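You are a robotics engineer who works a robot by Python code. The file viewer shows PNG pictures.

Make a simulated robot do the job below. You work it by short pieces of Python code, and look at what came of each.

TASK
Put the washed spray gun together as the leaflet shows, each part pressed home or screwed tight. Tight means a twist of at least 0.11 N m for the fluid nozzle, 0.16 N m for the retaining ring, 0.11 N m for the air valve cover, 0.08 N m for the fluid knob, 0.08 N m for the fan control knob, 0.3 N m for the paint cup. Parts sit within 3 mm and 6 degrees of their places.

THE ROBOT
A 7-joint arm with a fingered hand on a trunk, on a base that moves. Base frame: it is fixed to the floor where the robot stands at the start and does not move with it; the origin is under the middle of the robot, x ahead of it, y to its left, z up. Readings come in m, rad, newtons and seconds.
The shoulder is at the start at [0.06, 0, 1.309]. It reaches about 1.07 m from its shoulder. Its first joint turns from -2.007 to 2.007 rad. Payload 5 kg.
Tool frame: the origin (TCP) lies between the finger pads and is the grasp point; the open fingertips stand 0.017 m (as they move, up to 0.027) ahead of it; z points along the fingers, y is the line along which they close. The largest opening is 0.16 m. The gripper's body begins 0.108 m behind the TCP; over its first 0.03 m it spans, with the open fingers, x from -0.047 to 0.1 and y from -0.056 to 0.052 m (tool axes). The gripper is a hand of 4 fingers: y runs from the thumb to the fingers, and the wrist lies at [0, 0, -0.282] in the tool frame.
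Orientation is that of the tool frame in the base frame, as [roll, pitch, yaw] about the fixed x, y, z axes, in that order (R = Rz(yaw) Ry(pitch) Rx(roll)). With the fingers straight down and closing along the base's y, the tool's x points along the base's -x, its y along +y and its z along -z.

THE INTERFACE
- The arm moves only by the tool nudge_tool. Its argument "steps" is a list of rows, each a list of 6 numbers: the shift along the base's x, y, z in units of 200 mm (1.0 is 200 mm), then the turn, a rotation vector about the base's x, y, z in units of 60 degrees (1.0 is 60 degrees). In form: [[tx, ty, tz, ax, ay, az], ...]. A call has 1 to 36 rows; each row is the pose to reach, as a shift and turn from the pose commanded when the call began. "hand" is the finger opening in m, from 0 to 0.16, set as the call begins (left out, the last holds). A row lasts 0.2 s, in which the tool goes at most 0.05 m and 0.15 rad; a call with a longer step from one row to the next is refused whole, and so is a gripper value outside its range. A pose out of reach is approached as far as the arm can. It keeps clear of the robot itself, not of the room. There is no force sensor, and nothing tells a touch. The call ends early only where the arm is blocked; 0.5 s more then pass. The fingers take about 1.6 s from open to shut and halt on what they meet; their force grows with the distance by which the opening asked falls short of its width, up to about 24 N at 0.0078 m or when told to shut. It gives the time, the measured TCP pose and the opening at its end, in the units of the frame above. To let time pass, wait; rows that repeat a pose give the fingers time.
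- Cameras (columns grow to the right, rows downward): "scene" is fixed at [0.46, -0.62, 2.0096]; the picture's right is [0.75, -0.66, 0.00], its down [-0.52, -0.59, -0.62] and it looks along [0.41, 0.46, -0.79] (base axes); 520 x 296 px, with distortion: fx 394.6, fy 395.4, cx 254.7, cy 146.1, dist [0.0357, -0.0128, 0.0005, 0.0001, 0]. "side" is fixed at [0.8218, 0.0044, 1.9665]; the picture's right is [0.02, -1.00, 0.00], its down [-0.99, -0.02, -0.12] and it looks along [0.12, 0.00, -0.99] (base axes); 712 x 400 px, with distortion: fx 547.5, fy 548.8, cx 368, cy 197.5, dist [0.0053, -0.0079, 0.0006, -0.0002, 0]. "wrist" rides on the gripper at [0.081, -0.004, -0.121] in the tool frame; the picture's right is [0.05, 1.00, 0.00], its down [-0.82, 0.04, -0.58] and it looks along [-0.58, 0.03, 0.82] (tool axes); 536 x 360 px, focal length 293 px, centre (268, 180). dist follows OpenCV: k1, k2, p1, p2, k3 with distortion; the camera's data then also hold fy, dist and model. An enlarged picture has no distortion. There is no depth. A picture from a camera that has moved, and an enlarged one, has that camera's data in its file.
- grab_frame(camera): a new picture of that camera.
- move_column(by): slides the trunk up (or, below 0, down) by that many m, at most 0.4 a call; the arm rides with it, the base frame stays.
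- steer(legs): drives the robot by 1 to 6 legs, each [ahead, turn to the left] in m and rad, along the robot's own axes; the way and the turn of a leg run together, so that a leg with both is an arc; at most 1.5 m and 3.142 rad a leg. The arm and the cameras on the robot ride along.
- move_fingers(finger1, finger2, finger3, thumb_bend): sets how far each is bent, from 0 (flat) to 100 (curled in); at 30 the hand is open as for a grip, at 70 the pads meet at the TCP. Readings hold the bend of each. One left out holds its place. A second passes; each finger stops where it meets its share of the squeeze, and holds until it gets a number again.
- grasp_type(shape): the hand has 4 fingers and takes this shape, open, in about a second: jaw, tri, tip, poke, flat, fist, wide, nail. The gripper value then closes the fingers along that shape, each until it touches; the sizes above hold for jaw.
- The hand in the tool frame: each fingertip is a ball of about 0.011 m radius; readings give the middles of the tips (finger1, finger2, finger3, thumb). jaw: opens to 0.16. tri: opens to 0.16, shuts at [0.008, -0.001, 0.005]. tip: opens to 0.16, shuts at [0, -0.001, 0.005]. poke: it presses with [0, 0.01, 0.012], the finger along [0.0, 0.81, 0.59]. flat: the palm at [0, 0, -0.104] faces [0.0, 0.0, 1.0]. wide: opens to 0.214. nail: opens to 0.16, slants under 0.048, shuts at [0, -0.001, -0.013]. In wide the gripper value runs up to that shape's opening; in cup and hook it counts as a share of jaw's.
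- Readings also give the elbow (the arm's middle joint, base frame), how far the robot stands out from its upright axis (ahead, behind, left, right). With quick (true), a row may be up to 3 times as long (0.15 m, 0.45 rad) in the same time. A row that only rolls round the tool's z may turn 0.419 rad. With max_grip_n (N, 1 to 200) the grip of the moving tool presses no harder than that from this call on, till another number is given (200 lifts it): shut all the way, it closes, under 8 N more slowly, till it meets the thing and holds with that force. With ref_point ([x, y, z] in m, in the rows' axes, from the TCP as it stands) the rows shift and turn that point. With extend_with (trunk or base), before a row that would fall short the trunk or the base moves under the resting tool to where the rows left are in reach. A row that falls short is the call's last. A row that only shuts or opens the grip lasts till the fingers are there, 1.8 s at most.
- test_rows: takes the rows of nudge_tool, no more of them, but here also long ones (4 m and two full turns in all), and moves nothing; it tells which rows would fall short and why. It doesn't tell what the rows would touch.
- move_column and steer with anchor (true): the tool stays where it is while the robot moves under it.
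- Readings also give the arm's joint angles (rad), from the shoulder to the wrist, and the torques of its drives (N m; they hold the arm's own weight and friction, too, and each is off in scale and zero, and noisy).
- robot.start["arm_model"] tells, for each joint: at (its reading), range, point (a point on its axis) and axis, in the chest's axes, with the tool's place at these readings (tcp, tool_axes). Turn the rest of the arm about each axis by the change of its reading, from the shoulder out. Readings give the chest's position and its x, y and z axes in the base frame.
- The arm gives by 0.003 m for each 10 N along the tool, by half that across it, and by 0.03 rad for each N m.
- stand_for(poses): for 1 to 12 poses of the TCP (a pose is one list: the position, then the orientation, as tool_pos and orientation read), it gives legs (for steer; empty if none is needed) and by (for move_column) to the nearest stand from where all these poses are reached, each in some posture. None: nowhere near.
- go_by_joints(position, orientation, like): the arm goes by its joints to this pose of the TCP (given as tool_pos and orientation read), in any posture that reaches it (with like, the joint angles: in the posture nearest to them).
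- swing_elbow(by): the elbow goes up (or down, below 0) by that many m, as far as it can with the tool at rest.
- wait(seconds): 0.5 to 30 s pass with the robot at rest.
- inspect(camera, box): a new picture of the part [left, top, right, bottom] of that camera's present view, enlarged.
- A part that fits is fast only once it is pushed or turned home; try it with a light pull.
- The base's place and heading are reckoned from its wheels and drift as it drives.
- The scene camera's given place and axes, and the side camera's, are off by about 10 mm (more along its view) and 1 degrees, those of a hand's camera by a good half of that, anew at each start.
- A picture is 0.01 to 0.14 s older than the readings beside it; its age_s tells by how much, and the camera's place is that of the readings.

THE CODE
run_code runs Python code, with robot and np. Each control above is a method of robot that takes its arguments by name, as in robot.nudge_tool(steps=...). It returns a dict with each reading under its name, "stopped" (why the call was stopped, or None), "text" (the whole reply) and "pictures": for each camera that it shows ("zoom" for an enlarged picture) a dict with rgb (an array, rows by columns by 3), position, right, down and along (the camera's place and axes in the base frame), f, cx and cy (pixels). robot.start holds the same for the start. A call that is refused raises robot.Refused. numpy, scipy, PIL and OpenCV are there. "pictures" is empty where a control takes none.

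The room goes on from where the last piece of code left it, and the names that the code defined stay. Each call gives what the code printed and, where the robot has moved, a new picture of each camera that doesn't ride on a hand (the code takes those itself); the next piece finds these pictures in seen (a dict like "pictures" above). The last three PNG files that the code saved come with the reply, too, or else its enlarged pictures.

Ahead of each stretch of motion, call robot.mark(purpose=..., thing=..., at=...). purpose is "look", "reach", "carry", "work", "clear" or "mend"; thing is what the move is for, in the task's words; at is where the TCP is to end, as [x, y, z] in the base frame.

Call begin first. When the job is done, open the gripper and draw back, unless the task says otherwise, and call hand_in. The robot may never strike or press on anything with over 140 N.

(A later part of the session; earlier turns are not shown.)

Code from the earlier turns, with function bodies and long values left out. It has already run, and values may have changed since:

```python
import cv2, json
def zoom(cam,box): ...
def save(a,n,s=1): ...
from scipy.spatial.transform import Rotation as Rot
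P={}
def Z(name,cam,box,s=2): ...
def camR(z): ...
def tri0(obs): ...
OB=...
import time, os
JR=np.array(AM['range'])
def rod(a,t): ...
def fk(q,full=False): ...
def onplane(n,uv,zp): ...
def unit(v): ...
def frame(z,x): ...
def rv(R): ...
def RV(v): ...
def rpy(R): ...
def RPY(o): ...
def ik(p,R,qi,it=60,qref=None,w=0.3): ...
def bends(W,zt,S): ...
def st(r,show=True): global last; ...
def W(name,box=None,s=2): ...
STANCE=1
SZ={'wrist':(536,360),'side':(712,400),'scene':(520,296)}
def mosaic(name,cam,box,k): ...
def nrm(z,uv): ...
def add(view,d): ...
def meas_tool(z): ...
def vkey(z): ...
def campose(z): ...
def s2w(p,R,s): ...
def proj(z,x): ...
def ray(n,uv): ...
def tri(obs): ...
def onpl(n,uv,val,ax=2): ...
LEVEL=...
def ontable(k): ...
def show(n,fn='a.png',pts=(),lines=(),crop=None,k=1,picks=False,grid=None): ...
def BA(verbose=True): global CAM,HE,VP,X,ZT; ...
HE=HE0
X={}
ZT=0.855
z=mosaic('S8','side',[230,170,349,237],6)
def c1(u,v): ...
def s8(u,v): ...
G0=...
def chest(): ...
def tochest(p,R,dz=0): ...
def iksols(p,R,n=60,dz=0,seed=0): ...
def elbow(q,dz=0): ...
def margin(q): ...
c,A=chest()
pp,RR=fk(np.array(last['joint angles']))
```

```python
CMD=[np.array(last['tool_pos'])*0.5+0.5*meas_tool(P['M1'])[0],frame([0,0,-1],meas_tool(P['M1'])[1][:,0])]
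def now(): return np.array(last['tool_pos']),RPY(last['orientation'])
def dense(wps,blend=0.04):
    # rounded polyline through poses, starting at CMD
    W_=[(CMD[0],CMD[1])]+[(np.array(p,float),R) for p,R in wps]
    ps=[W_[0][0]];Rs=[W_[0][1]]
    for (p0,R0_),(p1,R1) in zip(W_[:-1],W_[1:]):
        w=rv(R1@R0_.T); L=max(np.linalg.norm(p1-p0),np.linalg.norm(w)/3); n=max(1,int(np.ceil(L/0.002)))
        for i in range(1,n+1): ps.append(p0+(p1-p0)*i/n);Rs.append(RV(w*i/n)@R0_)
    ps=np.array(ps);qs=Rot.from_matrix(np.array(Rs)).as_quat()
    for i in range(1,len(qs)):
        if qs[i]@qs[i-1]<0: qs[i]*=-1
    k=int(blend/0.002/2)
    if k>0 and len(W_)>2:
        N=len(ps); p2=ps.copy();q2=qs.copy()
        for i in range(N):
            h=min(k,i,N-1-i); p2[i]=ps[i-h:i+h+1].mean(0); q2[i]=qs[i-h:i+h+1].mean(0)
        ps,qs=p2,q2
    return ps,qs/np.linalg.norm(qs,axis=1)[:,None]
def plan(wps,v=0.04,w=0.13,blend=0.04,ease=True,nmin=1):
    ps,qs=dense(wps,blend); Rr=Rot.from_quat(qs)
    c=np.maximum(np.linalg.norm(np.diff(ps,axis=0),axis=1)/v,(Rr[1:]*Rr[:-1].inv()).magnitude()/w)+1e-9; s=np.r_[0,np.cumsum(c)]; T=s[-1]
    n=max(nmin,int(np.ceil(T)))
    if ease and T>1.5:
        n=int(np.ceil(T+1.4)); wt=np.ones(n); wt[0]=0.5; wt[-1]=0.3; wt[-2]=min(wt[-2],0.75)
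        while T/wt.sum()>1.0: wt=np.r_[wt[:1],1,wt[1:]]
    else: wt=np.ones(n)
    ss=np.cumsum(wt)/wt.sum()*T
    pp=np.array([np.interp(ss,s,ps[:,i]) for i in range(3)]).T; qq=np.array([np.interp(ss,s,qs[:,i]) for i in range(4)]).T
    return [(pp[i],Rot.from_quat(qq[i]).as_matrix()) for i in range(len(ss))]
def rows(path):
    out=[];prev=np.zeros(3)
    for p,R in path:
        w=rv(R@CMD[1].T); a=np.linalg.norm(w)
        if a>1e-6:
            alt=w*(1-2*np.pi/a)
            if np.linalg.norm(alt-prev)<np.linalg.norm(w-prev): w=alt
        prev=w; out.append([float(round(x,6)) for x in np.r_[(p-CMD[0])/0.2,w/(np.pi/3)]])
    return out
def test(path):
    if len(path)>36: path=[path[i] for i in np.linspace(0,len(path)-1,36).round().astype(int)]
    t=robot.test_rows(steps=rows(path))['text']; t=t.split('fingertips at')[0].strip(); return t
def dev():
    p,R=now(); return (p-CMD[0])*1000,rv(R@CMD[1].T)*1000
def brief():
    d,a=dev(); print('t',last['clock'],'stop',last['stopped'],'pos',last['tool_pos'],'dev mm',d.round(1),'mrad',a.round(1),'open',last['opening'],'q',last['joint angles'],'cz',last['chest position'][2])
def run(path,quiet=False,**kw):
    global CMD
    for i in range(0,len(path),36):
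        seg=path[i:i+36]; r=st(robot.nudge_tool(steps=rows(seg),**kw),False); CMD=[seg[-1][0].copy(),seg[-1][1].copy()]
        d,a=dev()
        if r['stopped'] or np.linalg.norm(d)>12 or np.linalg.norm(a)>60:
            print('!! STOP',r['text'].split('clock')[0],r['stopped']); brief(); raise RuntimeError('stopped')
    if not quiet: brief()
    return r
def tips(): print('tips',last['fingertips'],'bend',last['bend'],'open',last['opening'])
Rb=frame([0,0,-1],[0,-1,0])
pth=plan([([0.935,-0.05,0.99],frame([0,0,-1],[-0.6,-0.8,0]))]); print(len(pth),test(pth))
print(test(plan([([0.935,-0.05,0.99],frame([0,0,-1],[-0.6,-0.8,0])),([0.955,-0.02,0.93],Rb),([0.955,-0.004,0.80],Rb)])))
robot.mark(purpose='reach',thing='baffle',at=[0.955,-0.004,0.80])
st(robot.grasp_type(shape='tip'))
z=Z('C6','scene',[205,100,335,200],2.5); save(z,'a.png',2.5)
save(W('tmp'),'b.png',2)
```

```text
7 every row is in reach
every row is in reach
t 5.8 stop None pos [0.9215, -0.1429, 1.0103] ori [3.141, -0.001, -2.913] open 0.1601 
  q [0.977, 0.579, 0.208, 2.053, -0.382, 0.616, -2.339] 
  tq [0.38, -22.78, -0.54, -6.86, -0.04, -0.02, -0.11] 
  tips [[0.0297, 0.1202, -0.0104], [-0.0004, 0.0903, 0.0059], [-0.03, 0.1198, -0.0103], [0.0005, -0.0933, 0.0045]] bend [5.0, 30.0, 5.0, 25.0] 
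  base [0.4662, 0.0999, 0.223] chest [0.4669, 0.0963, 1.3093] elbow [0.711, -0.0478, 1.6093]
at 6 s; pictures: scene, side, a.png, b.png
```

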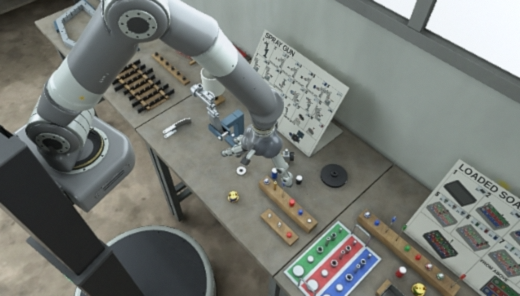

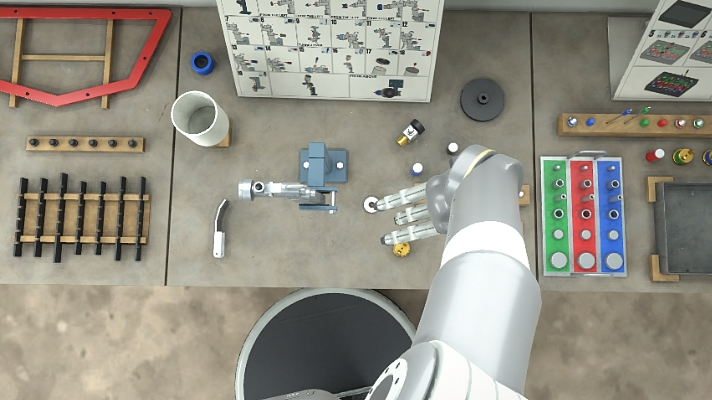

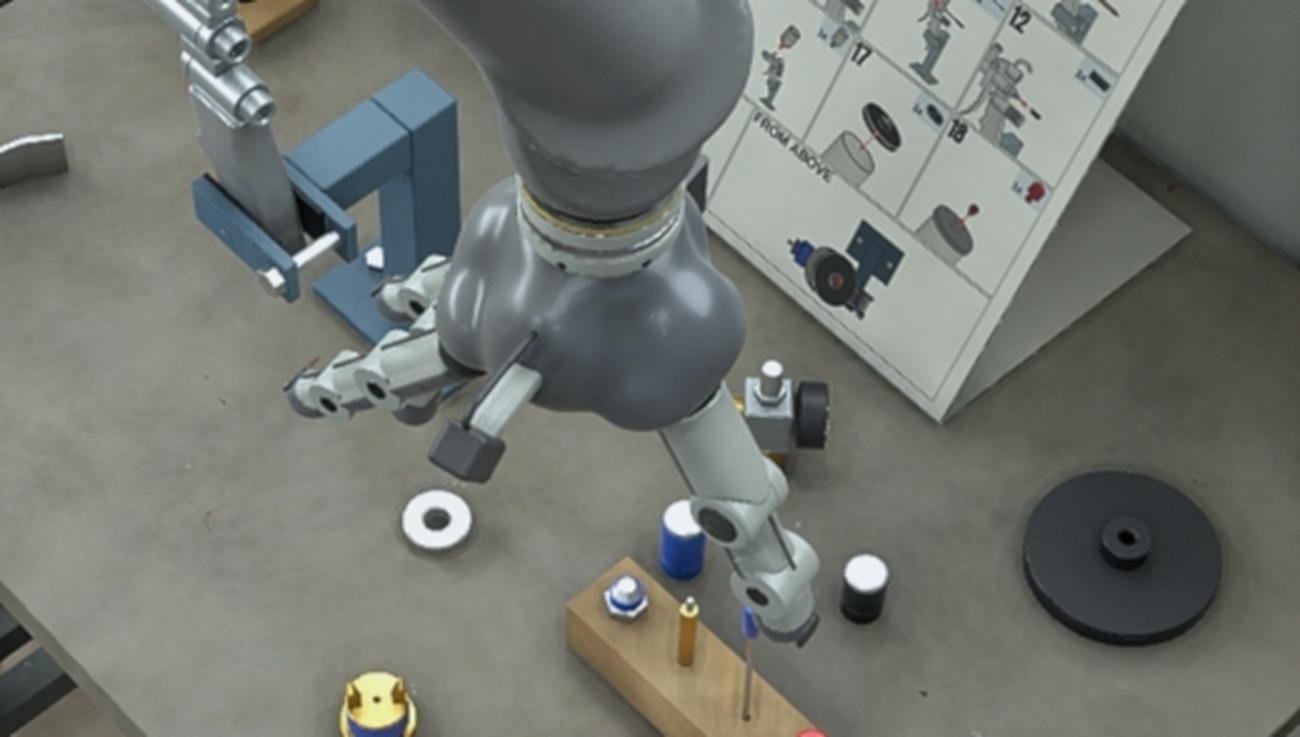

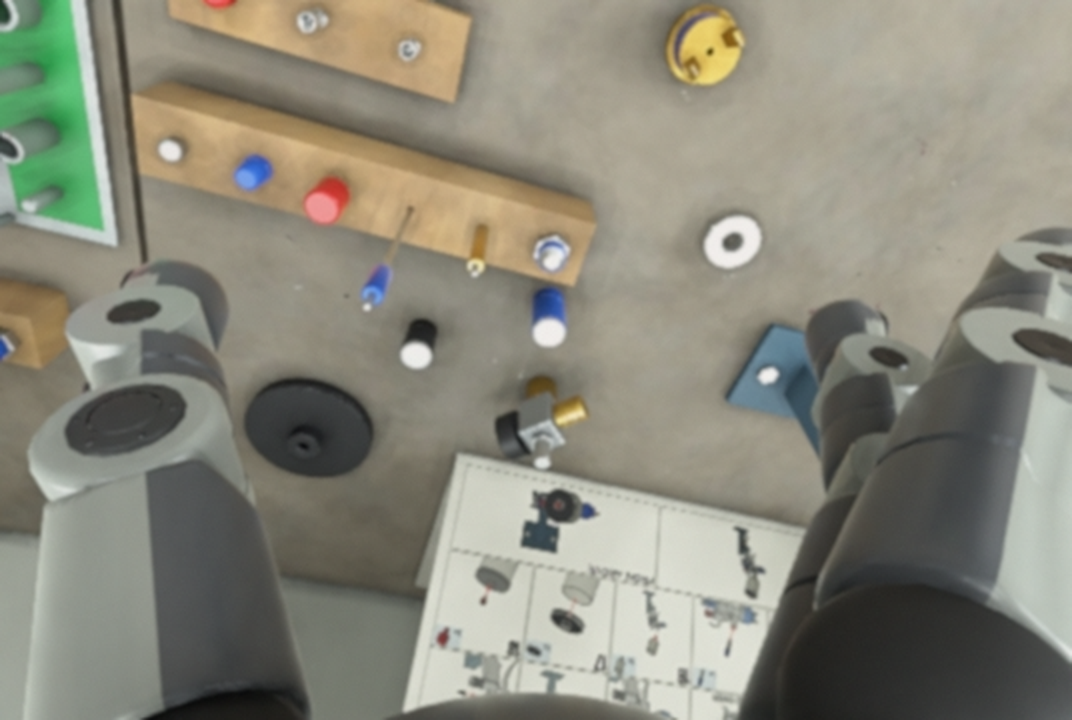

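```python
# ---- rough collision model
ENV={}
def box(n,lo,hi): ENV[n]=('b',np.array(lo,float),np.array(hi,float))
def cap(n,a,b,r): ENV[n]=('c',np.array(a,float),np.array(b,float),r)
def cyl(n,xy,r,z1,z0=None): ENV[n]=('v',np.array(xy[:2],float),r,ZT-0.1 if z0 is None else z0,z1)
box('table',[0.775,-2,ZT-0.04],[1.45,2,ZT]);box('post',[1.022,0.086,ZT],[1.053,0.117,0.956]);box('beam',[0.967,0.086,0.926],[1.03,0.117,0.956]);box('clamp',[0.925,0.060,0.926],[0.968,0.132,0.957])
box('clampbolt',[0.917,0.061,0.934],[0.926,0.075,0.949]);box('plate',[1.003,0.051,ZT],[1.074,0.152,0.799]);box('handle',[0.934,0.082,0.915],[0.959,0.135,0.975]);box('handle2',[0.934,0.10,0.97],[0.959,0.142,1.045]);cap('inlet',[0.9465,0.1,0.89],[0.9465,0.1,0.92],0.008)
cap('barrel',[0.9465,0.115,1.054],[0.9465,0.2,1.054],0.011);ENV['head']=('y',np.array([0.9465,1.054]),0.0186,0.196,0.2195);cap('fanb',[0.9465,0.122,1.081],[0.9465,0.165,1.078],0.01);cap('hook',[0.9465,0.102,1.105],[0.9465,0.133,1.11],0.005);cap('cupport',[0.9465,0.186,1.06],[0.9465,0.180,1.088],0.009);cap('lowb',[0.9465,0.102,1.0215],[0.9465,0.135,1.0215],0.009)
box('rack',[0.957,-0.338,ZT],[0.999,-0.095,0.819]);box('rack2',[0.881,-0.328,ZT],[0.923,-0.185,0.798])
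for n,r_ in dict(nozzle=0.011,valve=0.0045,needle=0.005,fan=0.0095,filter=0.008,pin=0.006,spr1=0.005,spr2=0.005,vent=0.009,fluid=0.0105,cover=0.0105,baffle=0.017).items(): cyl(n,X[n],r_,X[n][2])
cyl('aircap',X['aircap'],0.018,0.822);cyl('lid',X['lid'],0.048,0.808);cyl('reg',X['reg'],0.036,0.863)
cupc=onpl('S4',(524,493),0.93); ringc=onpl('S4',(577,122),0.81); print('cup',cupc,'ring',ringc)
cyl('cup',cupc,0.046,0.94);cyl('ring',ringc,0.023,0.812);box('trigger',[0.833,0.295,ZT],[0.962,0.33,0.815])
box('tray',[0.80,-0.55,ZT],[1.07,-0.36,0.87]);box('bench2',[0.8,0.44,ZT],[1.4,0.9,0.83])
la=onpl('S4',(843,373),ZT); lb=onpl('C3',(893,190),ZT); print('leaflet',la,lb)
p_,d_=ray(P['C4']|{'s':1,'f':394.6,'cx':254.7,'cy':146.1},(264.5,29.5)); ltop=p_+d_*(la[1]-p_[1])/d_[1]; print('top',ltop)
LU=unit([ltop[0]-la[0],0,ltop[2]-la[2]]); ENV['leaflet']=('o',la,np.array([LU,[0,-1,0],[LU[2],0,-LU[0]]]),np.array([np.linalg.norm(ltop-la),la[1]-lb[1],0.02]))
box('wall',[1.44,-2,0],[2,2,2.5])
def sdf(o,p):
    if o[0]=='b': d=np.maximum(o[1]-p,p-o[2]); return np.linalg.norm(np.maximum(d,0),axis=1)+np.minimum(d.max(1),0)
    if o[0]=='o': return sdf(('b',np.zeros(3),o[3]),(p-o[1])@o[2].T)
    if o[0]=='c': ab=o[2]-o[1]; t=np.clip((p-o[1])@ab/(ab@ab),0,1); return np.linalg.norm(p-o[1]-t[:,None]*ab,axis=1)-o[3]
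    if o[0]=='y': p=p[:,[0,2,1]]
    d=np.c_[np.linalg.norm(p[:,:2]-o[1],axis=1)-o[2],np.maximum(o[3]-p[:,2],p[:,2]-o[4])]; return np.linalg.norm(np.maximum(d,0),axis=1)+np.minimum(d.max(1),0)
def handsph(op,shape='tip',held=None):
    S=[];N=[]
    def chain(n,pts,rs):
        for (a,b),(r0,r1) in zip(zip(pts[:-1],pts[1:]),zip(rs[:-1],rs[1:])):
            for t in (0,0.33,0.67,1): S.append(np.r_[np.array(a)*(1-t)+np.array(b)*t,r0*(1-t)+r1*t]);N.append(n)
    def fing(n,x,sg,yt):
        chain(n,[[x,sg*0.038,-0.113],[x,sg*(0.036+0.55*(yt-0.011)),-0.058],[x,sg*(yt+0.003),-0.021],[x,sg*yt,0.0055]],[0.016,0.015,0.013,0.011])
    fing('thumb',0,-1,op/2+0.012);fing('f2',0,1,op/2+0.011)
    for n,x in(('f1',0.03),('f3',-0.03)):
        if shape=='jaw' or(shape=='tri' and n=='f1'): fing(n,x,1,op/2+0.011)
        else: chain(n,[[x,0.038,-0.113],[x,0.08,-0.066],[x,0.105,-0.032],[x,0.121,-0.0104]],[0.016,0.015,0.014,0.013])
    for x,y in[(-0.022,0.028),(0.022,0.028),(0,-0.03),(-0.022,-0.015),(0.022,-0.015)]:
        for z in(-0.13,-0.15): S.append([x,y,z,0.028]);N.append('body')
    chain('cam',[[0.035,0,-0.15],[0.07,-0.004,-0.13],[0.086,-0.004,-0.126]],[0.012,0.014,0.018])
    chain('wrist',[[0,0,-0.17],[0,0,-0.21],[0,0,-0.282]],[0.045,0.048,0.068])
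    if held is not None:
        for h in held: S.append(h);N.append('held')
    return np.array(S,float),N
def clear(path,op,shape='tip',held=None,skip=(),qs=None,n=4,dz=0):
    S,N=handsph(op,shape,held); best={}
    for i,(p,R) in enumerate(path):
        pts=S[:,:3]@R.T+p; rad=S[:,3]; NN=N
        if qs is not None:
            c,A=chest(); jp=fk(qs[i],True)[2]@A.T+c+[0,0,dz]; ex=np.array([jp[5]*(1-t)+jp[3]*t for t in np.linspace(0,1,7)]+[jp[3]*(1-t)+jp[1]*t for t in np.linspace(0,0.7,4)])
            pts=np.vstack([pts,ex]); rad=np.r_[rad,np.full(7,0.07),np.full(4,0.085)]; NN=N+['arm']*11
        for k,o in ENV.items():
            if k in skip: continue
            d=sdf(o,pts)-rad; j=d.argmin()
            if k not in best or d[j]<best[k][0]: best[k]=(d[j],NN[j],i)
    return [(k,v[1],v[2],round(float(v[0])*1000)) for k,v in sorted(best.items(),key=lambda kv:kv[1][0])[:n]]
Rb=frame([0,0,-1],[-0.07,-1,0])
wp=[([0.940,-0.06,0.99],frame([0,0,-1],[-0.6,-0.8,0])),([0.9546,-0.012,0.92],Rb),([0.9546,-0.005,0.87],Rb)]
pth=plan(wp); print(len(pth),test(pth),clear(pth,0.1))
print(clear(plan(wp+[([0.9546,-0.004,ZT+0.018],Rb)]),0.055,n=6))
```

```text
cup [1.1132 0.3442 0.93  ] ring [1.2632 0.3742 0.81  ]
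leaflet [1.1936 0.2964 0.7845] [ 1.1884 -0.128   0.7845]
top [1.3462 0.2964 1.0478]
13 every row is in reach [('clamp', 'f3', 12, 23), ('clampbolt', 'f3', 12, 24), ('handle', 'body', 12, 40), ('hook', 'wrist', 12, 43)]
[('table', 'thumb', 14, 2), ('baffle', 'f2', 14, 11), ('clamp', 'body', 14, 12), ('clampbolt', 'body', 14, 13), ('aircap', 'f1', 14, 16), ('hook', 'wrist', 13, 34)]
at 6 s; pictures: scene, side
```

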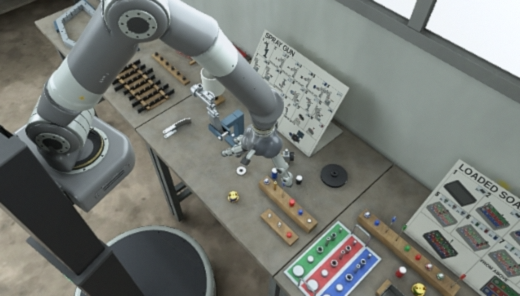

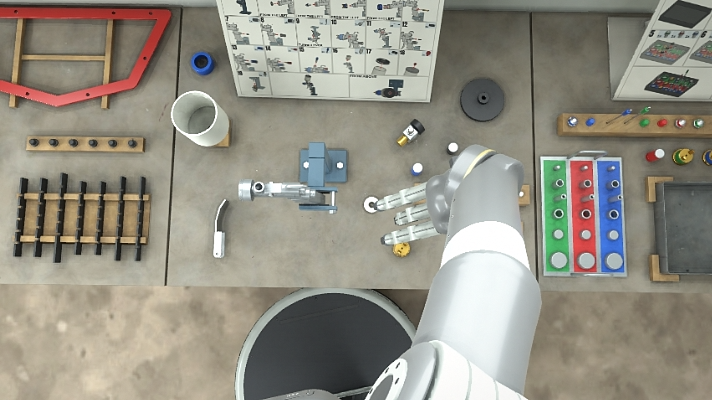

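```python
run(pth,hand=0.055); tips()
w=mosaic('M2','wrist',[0,0,536,360],3)
show('M2','a.png',pts=list(X.values()))
```

```text
t 8.9 stop None pos [0.9567, -0.0048, 0.8688] dev mm [ 2.1  0.2 -1.2] mrad [-1.8  2.7 -0.3] open 0.0559 q [0.777, 0.915, 0.314, 2.046, -0.983, 0.375, -2.656] cz 1.3096
tips [[0.0299, 0.125, -0.0152], [-0.0001, 0.0378, 0.0062], [-0.0298, 0.1245, -0.015], [0.0004, -0.0405, 0.0038]] bend [1.0, 56.0, 1.0, 56.0] open 0.0559
at 9 s; pictures: scene, side, a.png
```

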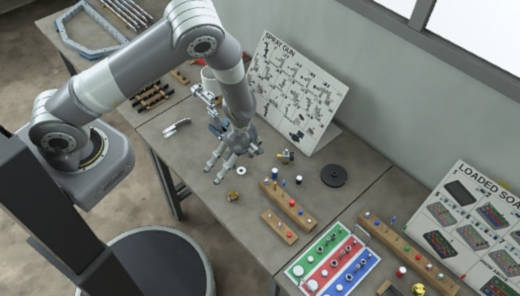

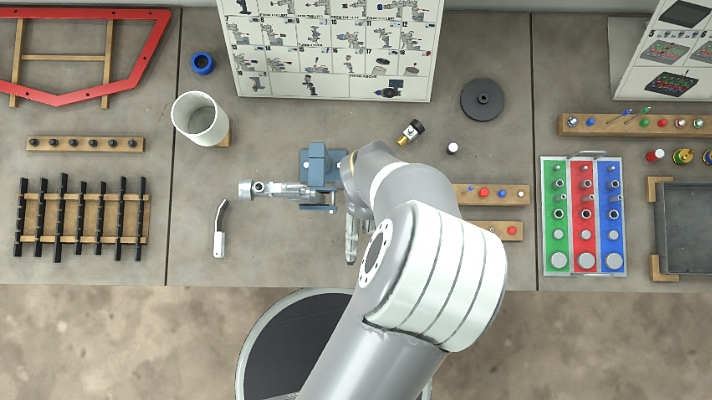

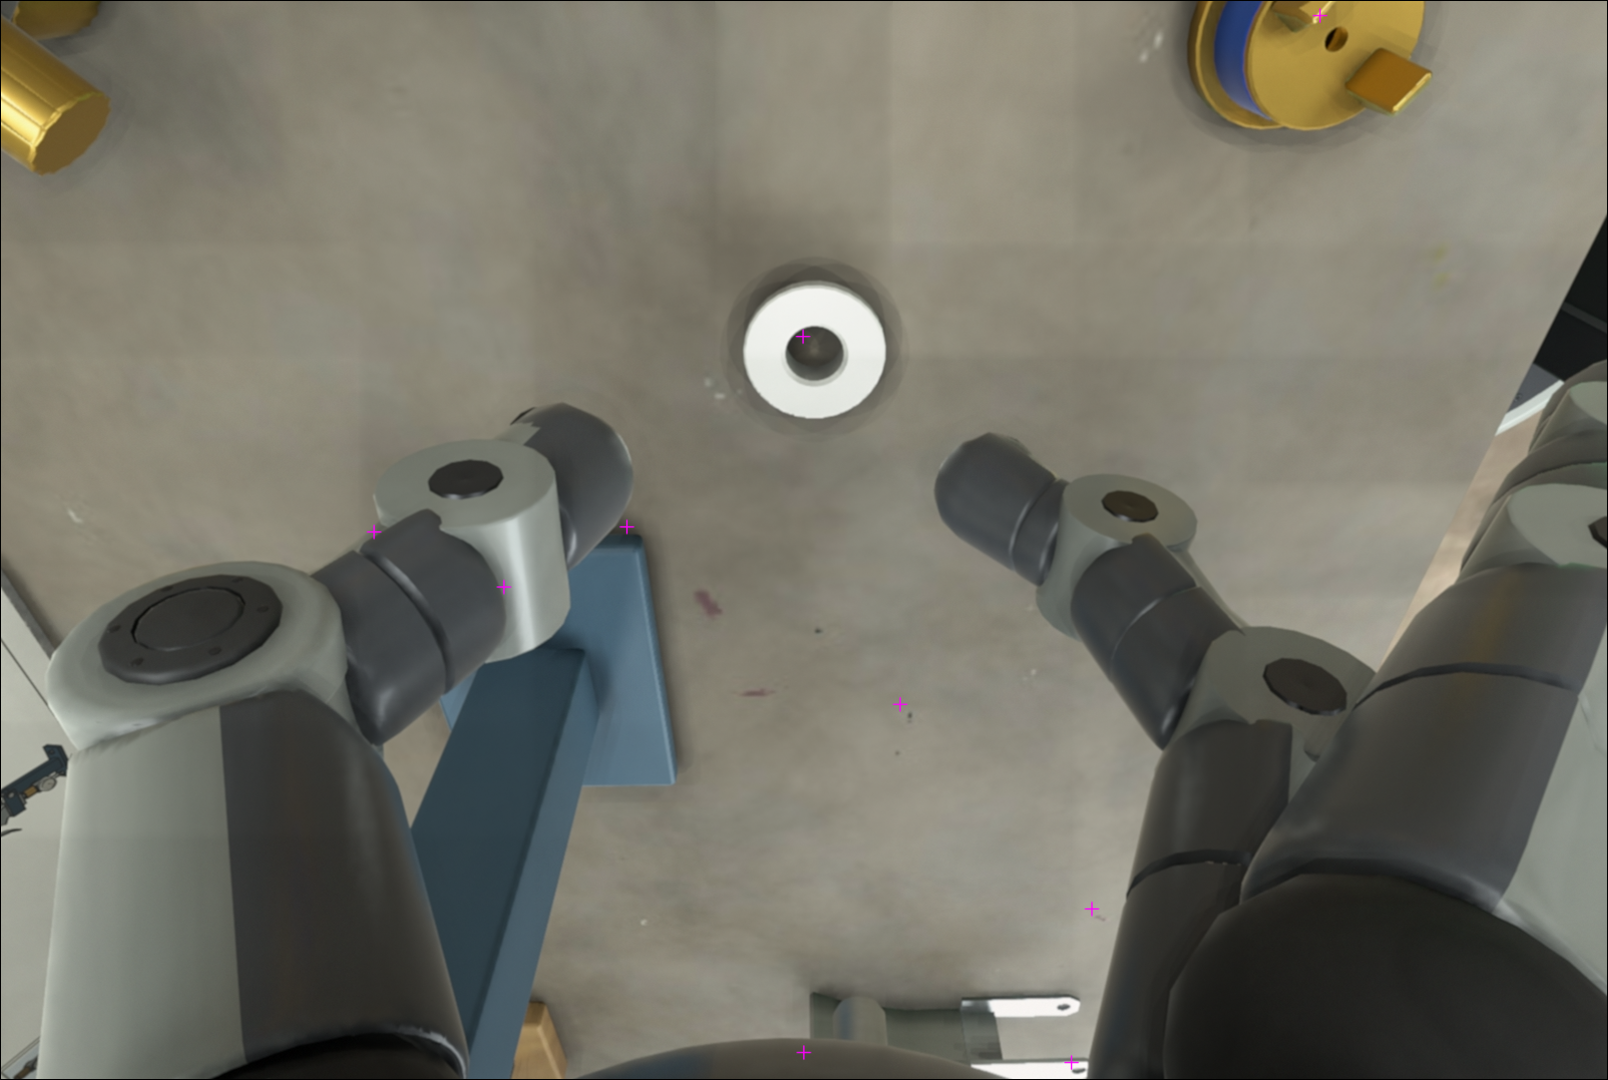

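```python
def mosaic(name,cam,box,k):
    Wd,Ht=SZ[cam]; tw,th=Wd/k,Ht/k
    l,t,r_,b=[int(round(a)) for a in box]; l=max(l,0);t=max(t,0);r_=min(r_,Wd);b=min(b,Ht); box=[l,t,r_,b]
    nx=max(1,int(np.ceil((r_-l-4)/(tw-3)))); ny=max(1,int(np.ceil((b-t-4)/(th-3))))
    xs=np.linspace(l,r_-tw,nx) if nx>1 else [max(0,min(Wd-tw,(l+r_-tw)/2))]; ys=np.linspace(t,b-th,ny) if ny>1 else [max(0,min(Ht-th,(t+b-th)/2))]
    base=robot.start['pictures'][cam]; F=base['f']*k; CX=(base['cx']-l)*k; CY=(base['cy']-t)*k
    full=robot.grab_frame(camera=cam)['pictures'][cam]['rgb'] if nx*ny>1 else None
    w,h=int((r_-l)*k),int((b-t)*k); acc=np.zeros((h,w,3),np.float32); wt=np.zeros((h,w),np.float32)
    for y in ys:
        for x in xs:
            bb=[round(x),round(y),min(Wd,round(x+tw)),min(Ht,round(y+th))]; z=zoom(cam,bb); s=F/z['f']; im=z['rgb'].astype(np.float32)
            if full is not None: im=im*(full[bb[1]:bb[3],bb[0]:bb[2]].mean((0,1))/im.mean((0,1))).astype(np.float32)
            M=np.array([[s,0,(0.5-z['cx'])*s+CX-0.5],[0,s,(0.5-z['cy'])*s+CY-0.5]])
            im=cv2.warpAffine(im,M,(w,h),flags=cv2.INTER_CUBIC,borderMode=cv2.BORDER_REPLICATE)
            m=np.ones(z['rgb'].shape[:2],np.float32); m[0]=m[-1]=0;m[:,0]=m[:,-1]=0; m=cv2.distanceTransform(m.astype(np.uint8),cv2.DIST_L2,3)
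            m=cv2.warpAffine(np.minimum(m,12)+0.01,M,(w,h)); acc+=im*m[...,None]; wt+=m
    o={a:z[a] for a in('position','right','down','along')}
    o.update(rgb=np.clip(acc/np.maximum(wt,1e-6)[...,None],0,255).astype(np.uint8),f=F,cx=CX,cy=CY,cam=cam,s=1,box=box,stance=STANCE,tp=np.array(last['tool_pos']),tR=RPY(last['orientation']),q=np.array(last['joint angles']))
    P[name]=o; return o
add('M2',dict(baffle=(815,353),aircap=(1336,39),plate_c=(641,545),spot5=(909,716),trig_hole=(1078,1069)))
add('S1',dict(plate_d=(755,410),spot6=(774,721)));add('C1',dict(plate_d=(689,552),spot6=(564,660)));add('M2',dict(plate_d=(677,783),spot6=(897,752)))
LEVEL[2].append('plate_d')
BA()
mosaic('SA','side',[170,95,355,290],6)
def gray(z):
    if 'g' not in z: z['g']=np.log(z['rgb'].astype(np.float32).mean(2)+5)
    return z['g']
def patch(z,x0,e1,e2,n,step):
    a=np.arange(-n,n+1)*step; G=x0+a[None,:,None]*e1+a[:,None,None]*e2
    p,R=campose(z)
    if (x0-p)@R[:,2]<0.05: return None
    uv=(proj(z,G)/z['s']-0.5).astype(np.float32); H,Wd=z['rgb'].shape[:2]
    if uv.min()<2 or uv[...,0].max()>Wd-3 or uv[...,1].max()>H-3: return None
    return cv2.remap(gray(z),uv[...,0],uv[...,1],cv2.INTER_CUBIC)
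def bp(a,s=1.5): return cv2.GaussianBlur(a,(0,0),s)-cv2.GaussianBlur(a,(0,0),s*4)
def ncc(za,zb,x0,e1=np.array([1.,0,0]),e2=np.array([0,1.,0]),n=26,m=10,step=0.0004,maxc=0.04):
    A_=patch(za,x0,e1,e2,n+6,step);B_=patch(zb,x0,e1,e2,n+m+6,step)
    if A_ is None or B_ is None: return None
    A_=bp(A_)[6:-6,6:-6];B_=bp(B_)[6:-6,6:-6]
    if maxc and np.percentile(np.abs(A_),95)>maxc: return None
    c=cv2.matchTemplate(B_,A_,cv2.TM_CCOEFF_NORMED); i,j=np.unravel_index(c.argmax(),c.shape)
    if min(i,j)<2 or max(i,j)>2*m-2: return None
    Hh=np.array([[c[i,j+1]+c[i,j-1]-2*c[i,j],(c[i+1,j+1]+c[i-1,j-1]-c[i+1,j-1]-c[i-1,j+1])/4],[0,c[i+1,j]+c[i-1,j]-2*c[i,j]]]);Hh[1,0]=Hh[0,1]
    ev=np.linalg.eigvalsh(-Hh)
    if ev[0]<=1e-4: return None
    d=-np.linalg.solve(Hh,[(c[i,j+1]-c[i,j-1])/2,(c[i+1,j]-c[i-1,j])/2])
    return float(c[i,j]),x0+(j-m+d[0])*step*e1+(i-m+d[1])*step*e2,float(ev[0])
res_=[]
for x in np.arange(0.8,1.2,0.02):
    for y in np.arange(-0.34,0.4,0.02):
        x0=np.array([x,y,ZT])
        for ref in['SA','S1','S2','S3']:
            o=ncc(P[ref],P['M2'],x0)
            if o: res_.append((round(o[0],2),round(o[2],3),ref,x0[:2].round(2),((o[1]-x0)*1000)[:2].round(2))); break
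res_.sort(key=lambda a:-a[0]); print(len(res_))
for a in res_[:40]: print(a)
```

```text
n 109 rms 1.0 med 0.55 ZT 0.7899 +- 0.0043 
HE [ 0.003   0.0015 -0.0013 -0.0061 -0.007  -0.0054] +- [0.0012 0.0011 0.0038 0.0024 0.0035 0.0066] ST {1: array([0., 0., 0.])}
worst [(('filter', 'M1'), 3.6), (('plate_c', 'C1'), 2.7), (('rackD', 'M1'), 2.5), (('rackC', 'M1'), 2.5), (('fan', 'M1'), 2.4), (('rackC', 'C2'), 2.2)]
view res (mm, mrad)
[[-0.01  0.03  0.1   0.07 -0.18  0.32]
 [ 0.02 -0.03 -0.09 -0.06  0.06 -0.24]]
side [-0.0056 -0.0079 -0.0077] [ 0.2294 -0.1199 -0.4594]
scene [-0.0023  0.0018 -0.0108] [-1.0074  0.8089 -0.7684]
143
(0.99, 0.071, 'SA', array([0.92, 0.12]), array([-0.06,  0.78]))
(0.97, 0.101, 'SA', array([0.92, 0.14]), array([-0.11,  0.74]))
(0.97, 0.032, 'SA', array([0.94, 0.22]), array([-0.16,  0.51]))
(0.97, 0.062, 'SA', array([1.02, 0.24]), array([-0.31, -0.2 ]))
(0.96, 0.036, 'SA', array([1.02, 0.22]), array([-0.29, -0.04]))
(0.95, 0.038, 'SA', array([0.9, 0.1]), array([-0.2 ,  0.86]))
(0.94, 0.051, 'SA', array([0.94, 0.18]), array([-0.16,  0.49]))
(0.94, 0.036, 'SA', array([0.98, 0.3 ]), array([-0.31, -0.24]))
(0.93, 0.043, 'SA', array([0.9 , 0.16]), array([-0.28,  0.79]))
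(0.93, 0.036, 'SA', array([0.92, 0.22]), array([-0.19,  0.63]))
(0.93, 0.052, 'SA', array([0.94, 0.2 ]), array([-0.05,  0.65]))
(0.93, 0.041, 'S1', array([0.96, 0.06]), array([0.14, 0.43]))
(0.93, 0.072, 'S1', array([0.98, 0.02]), array([0.17, 0.33]))
(0.93, 0.069, 'SA', array([1.02, 0.2 ]), array([-0.24,  0.07]))
(0.93, 0.038, 'SA', array([1.04, 0.24]), array([-0.41, -0.45]))
(0.92, 0.052, 'SA', array([0.88, 0.12]), array([-0.29,  0.89]))
(0.92, 0.043, 'SA', array([0.88, 0.16]), array([-0.26,  0.98]))
(0.92, 0.05, 'SA', array([0.88, 0.18]), array([-0.43,  0.92]))
(0.92, 0.04, 'SA', array([0.9 , 0.14]), array([-0.22,  0.78]))
(0.92, 0.032, 'S1', array([0.94, 0.04]), array([0.21, 0.58]))
(0.92, 0.047, 'SA', array([0.94, 0.26]), array([-0.15,  0.4 ]))
(0.91, 0.041, 'SA', array([0.88, 0.14]), array([-0.42,  1.01]))
(0.91, 0.045, 'SA', array([0.94, 0.24]), array([-0.23,  0.37]))
(0.91, 0.054, 'S3', array([ 1.04, -0.02]), array([0.32, 0.28]))
(0.9, 0.037, 'SA', array([0.9 , 0.18]), array([-0.34,  0.94]))
(0.9, 0.037, 'SA', array([0.9 , 0.22]), array([-0.38,  0.78]))
(0.9, 0.042, 'SA', array([0.9 , 0.24]), array([-0.22,  0.68]))
(0.9, 0.038, 'SA', array([0.92, 0.1 ]), array([0.05, 0.83]))
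(0.9, 0.03, 'SA', array([0.92, 0.24]), array([-0.07,  0.49]))
(0.9, 0.041, 'S1', array([0.96, 0.04]), array([0.08, 0.43]))
(0.9, 0.06, 'S3', array([ 1.02, -0.04]), array([0.45, 0.13]))
(0.89, 0.035, 'SA', array([0.8 , 0.06]), array([-0.93,  1.05]))
(0.89, 0.031, 'SA', array([0.9 , 0.12]), array([-0.32,  1.2 ]))
(0.89, 0.036, 'SA', array([1.04, 0.28]), array([-0.47, -0.64]))
(0.88, 0.034, 'SA', array([0.98, 0.32]), array([-0.34, -0.26]))
(0.88, 0.034, 'SA', array([1. , 0.3]), array([-0.29, -0.46]))
(0.88, 0.038, 'SA', array([1.04, 0.32]), array([-0.43, -0.85]))
(0.88, 0.032, 'SA', array([1.04, 0.34]), array([-0.65, -1.26]))
(0.87, 0.035, 'SA', array([0.86, 0.18]), array([-0.33,  1.11]))
(0.87, 0.05, 'SA', array([0.86, 0.22]), array([-0.44,  1.11]))
at 9 s; pictures: 095_zoom.png, 096_zoom.png, 097_zoom.png
```

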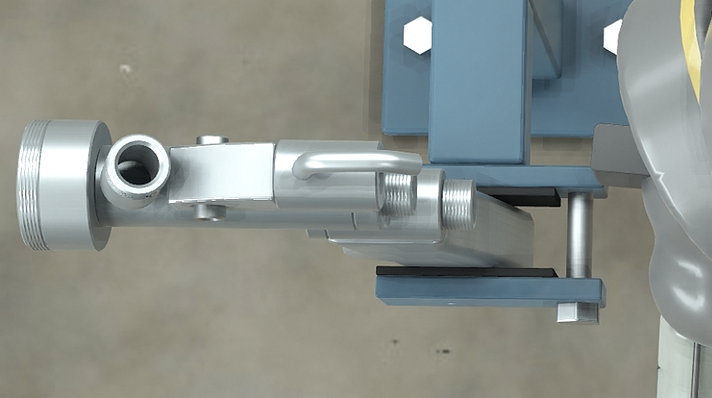

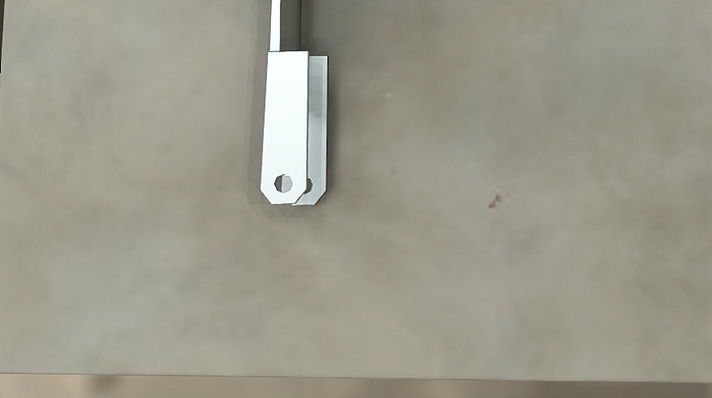

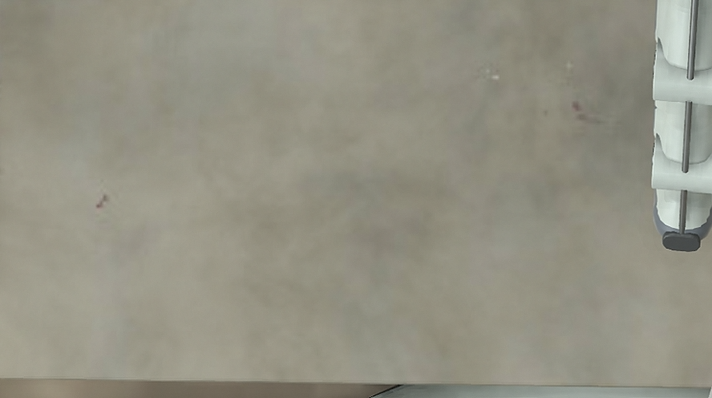

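```python
REFS=['SA','S1','S2','S3','S4','S5','S7']
TF={}
def table_feats(step=0.025):
    for i,x in enumerate(np.arange(0.795,1.38,step)):
        for j,y in enumerate(np.arange(-0.34,0.42,step)):
            k='t_%d_%d'%(i,j); x0=np.array([x,y,ZT])
            if k in TF: continue
            for ref in REFS:
                A_=patch(P[ref],x0,np.array([1.,0,0]),np.array([0,1.,0]),32,0.0004)
                if A_ is None: continue
                uv=proj(ref,x0)/P[ref]['s']; c=P[ref]['rgb'][int(uv[1])-8:int(uv[1])+8,int(uv[0])-8:int(uv[0])+8].mean((0,1))
                if A_.max()-A_.min()<0.7 and np.percentile(np.abs(bp(A_)),97)<0.03 and 1.05<c[0]/c[2]<1.3 and 90<c[0]<190:
                    TF[k]=(ref,proj(ref,x0)); break
def automatch(view,thr=0.8,m=10,store=True,maxn=70):
    out=[]
    for k,(ref,uv) in TF.items():
        x0=onpl(ref,uv,ZT); p,R=campose(view)
        if abs(unit(x0-p)[2])<0.33: continue
        o=ncc(P[ref],P[view],x0,m=m)
        if o and o[0]>thr and o[2]>0.02: out.append((o[0],k,x0,proj(view,o[1]),o[1]-x0))
    out.sort(key=lambda a:-a[0]); out=out[:maxn]
    if store:
        for s,k,x0,uv,d in out:
            OB.setdefault(k,[TF[k]]); add(view,{k:uv})
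    return out
table_feats(); print(len(TF))
for it in range(2):
    for v in['M1','M2','C1','C2','C3']: print(v,len(automatch(v,thr=0.75 if v[0]=='C' else 0.8,maxn=30 if v[0]=='C' else 70)),end=' ')
    t0=time.time();BA();print(time.time()-t0)
for k in['baffle','rackA','rackB','rackC','rackD','plate_b','plate_c','plate_d','post_a','post_c']: print(k,X[k])
show('SA','a.png',crop=(700,350,1110,900),k=2,grid=50)
show(Z('C7','scene',[200,95,287,165],2.5),'b.png',grid=50)
```

```text
210
M1 51 M2 45 C1 30 C2 23 C3 30 n 400 rms 0.7 med 0.24 ZT 0.7907 +- 0.0041 
HE [ 0.0039  0.0026 -0.0015 -0.0006 -0.0085 -0.006 ] +- [0.0009 0.0007 0.0038 0.0011 0.001  0.0065] ST {1: array([0., 0., 0.])}
worst [(('plate_b', 'M1'), 4.6), (('filter', 'M1'), 4.4), (('plate_c', 'M1'), 4.1), (('rack2D', 'M1'), 3.5), (('fan', 'M1'), 3.3), (('plate_c', 'C1'), 3.3)]
view res (mm, mrad)
[[-0.01  0.05  0.1  -0.22  0.13  0.9 ]
 [ 0.02 -0.04 -0.08  0.34  0.15 -0.82]]
side [-0.0085 -0.0034 -0.0067] [-0.0144 -0.2573 -0.4267]
scene [-0.007  -0.0015 -0.0144] [-0.8901  0.5246 -0.6784]
0.39827561378479004
M1 51 M2 44 C1 30 C2 23 C3 30 n 401 rms 0.7 med 0.25 ZT 0.7907 +- 0.0041 
HE [ 0.0039  0.0026 -0.0015 -0.0006 -0.0085 -0.006 ] +- [0.0009 0.0007 0.0038 0.0011 0.001  0.0065] ST {1: array([0., 0., 0.])}
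worst [(('plate_b', 'M1'), 4.6), (('filter', 'M1'), 4.4), (('plate_c', 'M1'), 4.1), (('rack2D', 'M1'), 3.5), (('fan', 'M1'), 3.3), (('plate_c', 'C1'), 3.3)]
view res (mm, mrad)
[[-0.01  0.05  0.1  -0.22  0.12  0.9 ]
 [ 0.02 -0.04 -0.08  0.34  0.16 -0.82]]
side [-0.0085 -0.0034 -0.0067] [-0.015  -0.2581 -0.4269]
scene [-0.007  -0.0015 -0.0144] [-0.8912  0.5242 -0.6789]
0.39670515060424805
baffle [ 0.9498 -0.0051  0.7977]
rackA [ 0.9927 -0.095   0.8242]
rackB [ 0.9933 -0.3353  0.8242]
rackC [ 0.9534 -0.3351  0.8243]
rackD [ 0.953  -0.0952  0.8241]
plate_b [1.0673 0.0504 0.7972]
plate_c [0.9978 0.05   0.7973]
plate_d [0.9976 0.1497 0.7972]
post_a [1.0461 0.1145 0.9589]
post_c [1.0171 0.085  0.959 ]
at 9 s; pictures: a.png, b.png
```

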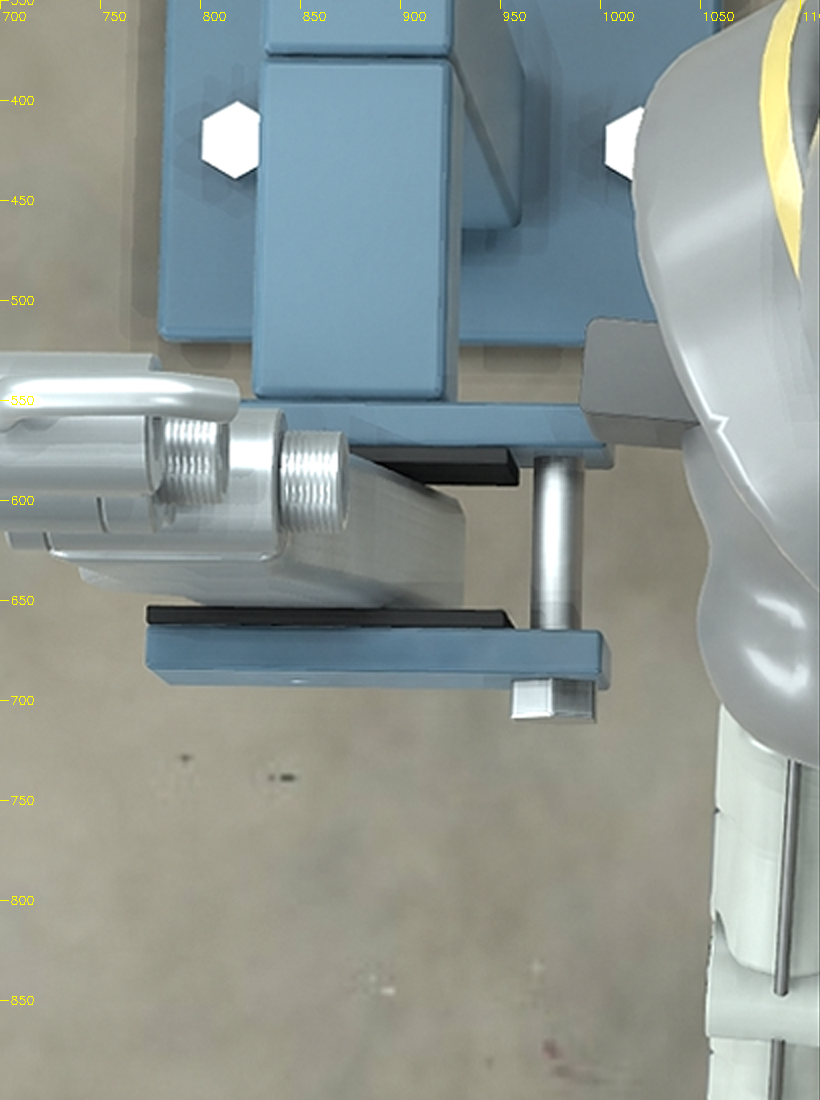

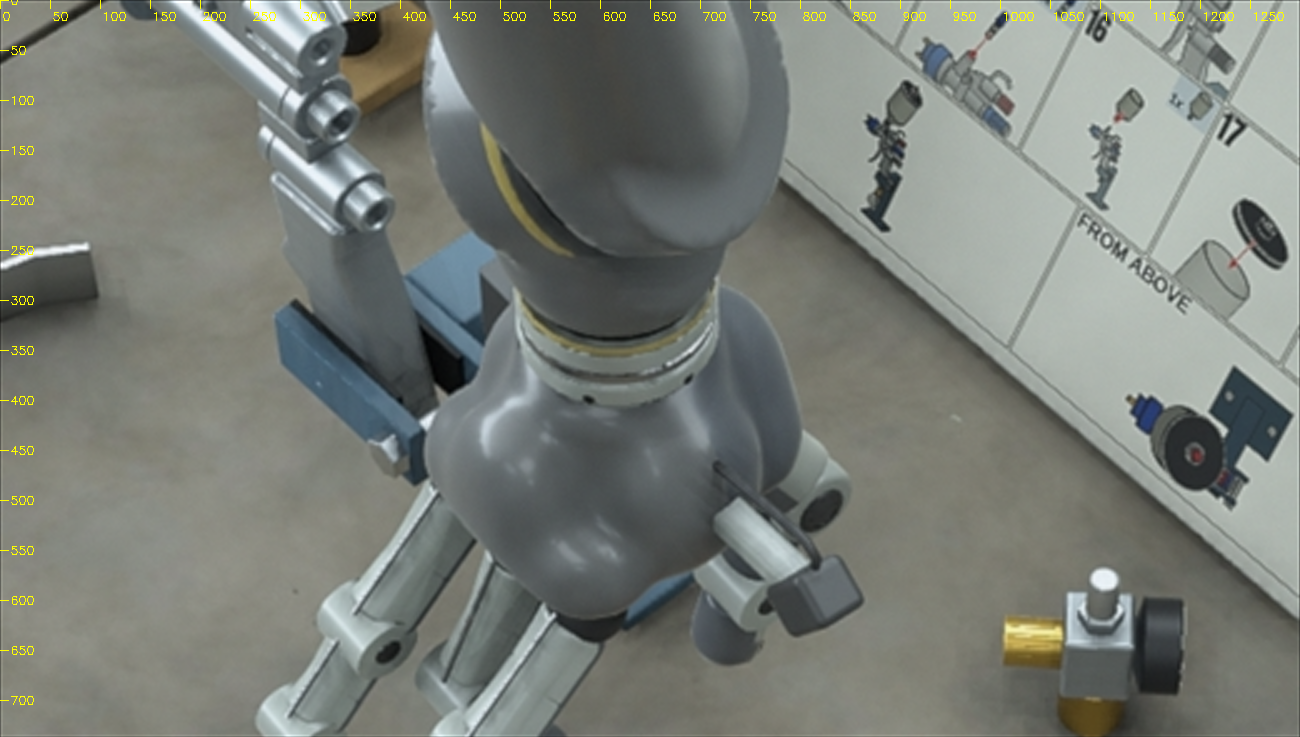

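```python
def toolpose(z):
    if isinstance(z,str): z=P[z]
    p,R=campose(z); Rt=R@HE[1].T; return p-Rt@HE[0],Rt
def circle(c,ax,r,n=90):
    ax=unit(ax); a=unit(np.cross(ax,[0.3,0.5,0.81])); b=np.cross(ax,a); t=np.linspace(0,2*np.pi,n,endpoint=False); return np.asarray(c)+r*(np.cos(t)[:,None]*a+np.sin(t)[:,None]*b)
def ball(z,c,r):
    p,_=campose(z); d=c-p; D=np.linalg.norm(d); return circle(c-d/D*r*r/D,d,r*np.sqrt(1-r*r/D/D))
tp,tR=toolpose('M2')
x,e=tri([('SA',(991,555)),('C7',(480,268))]); print('box corner',tR.T@(x-tp),e)
p_,d_=ray('SA',(1003,571)); t_=np.linalg.lstsq(d_[:2,None],(x-p_)[:2],rcond=None)[0]; print('bottom',tR.T@(p_+d_*t_-tp)); print(tR.T@(onpl('SA',(993,510),x[2])-tp))
TIPS={'M1':np.array([[0.03,0.0902,0.0059],[0,0.0903,0.0059],[-0.03,0.0900,0.006],[0,-0.0921,0.0042]]),'M2':np.array([[0,0.0378,0.0062],[0,-0.0405,0.0038]])}
def tipballs(n):
    tp,tR=toolpose(n); return [ball(n,tp+tR@t,0.011) for t in TIPS[n]]
show('M2','a.png',lines=tipballs('M2'),crop=(480,370,1120,620),k=2.4,grid=20)
show('M1','b.png',lines=tipballs('M1'),crop=(1120,260,1500,720),k=2.4,grid=20)
show('M1','c.png',lines=tipballs('M1'),crop=(140,340,420,580),k=3,grid=20)
```

```text
box corner [-0.0648  0.0076 -0.1477] [0.14 0.54]
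bottom [-0.0635  0.0069 -0.1106]
[-0.0655 -0.0055 -0.1477]
at 9 s; pictures: a.png, b.png, c.png
```

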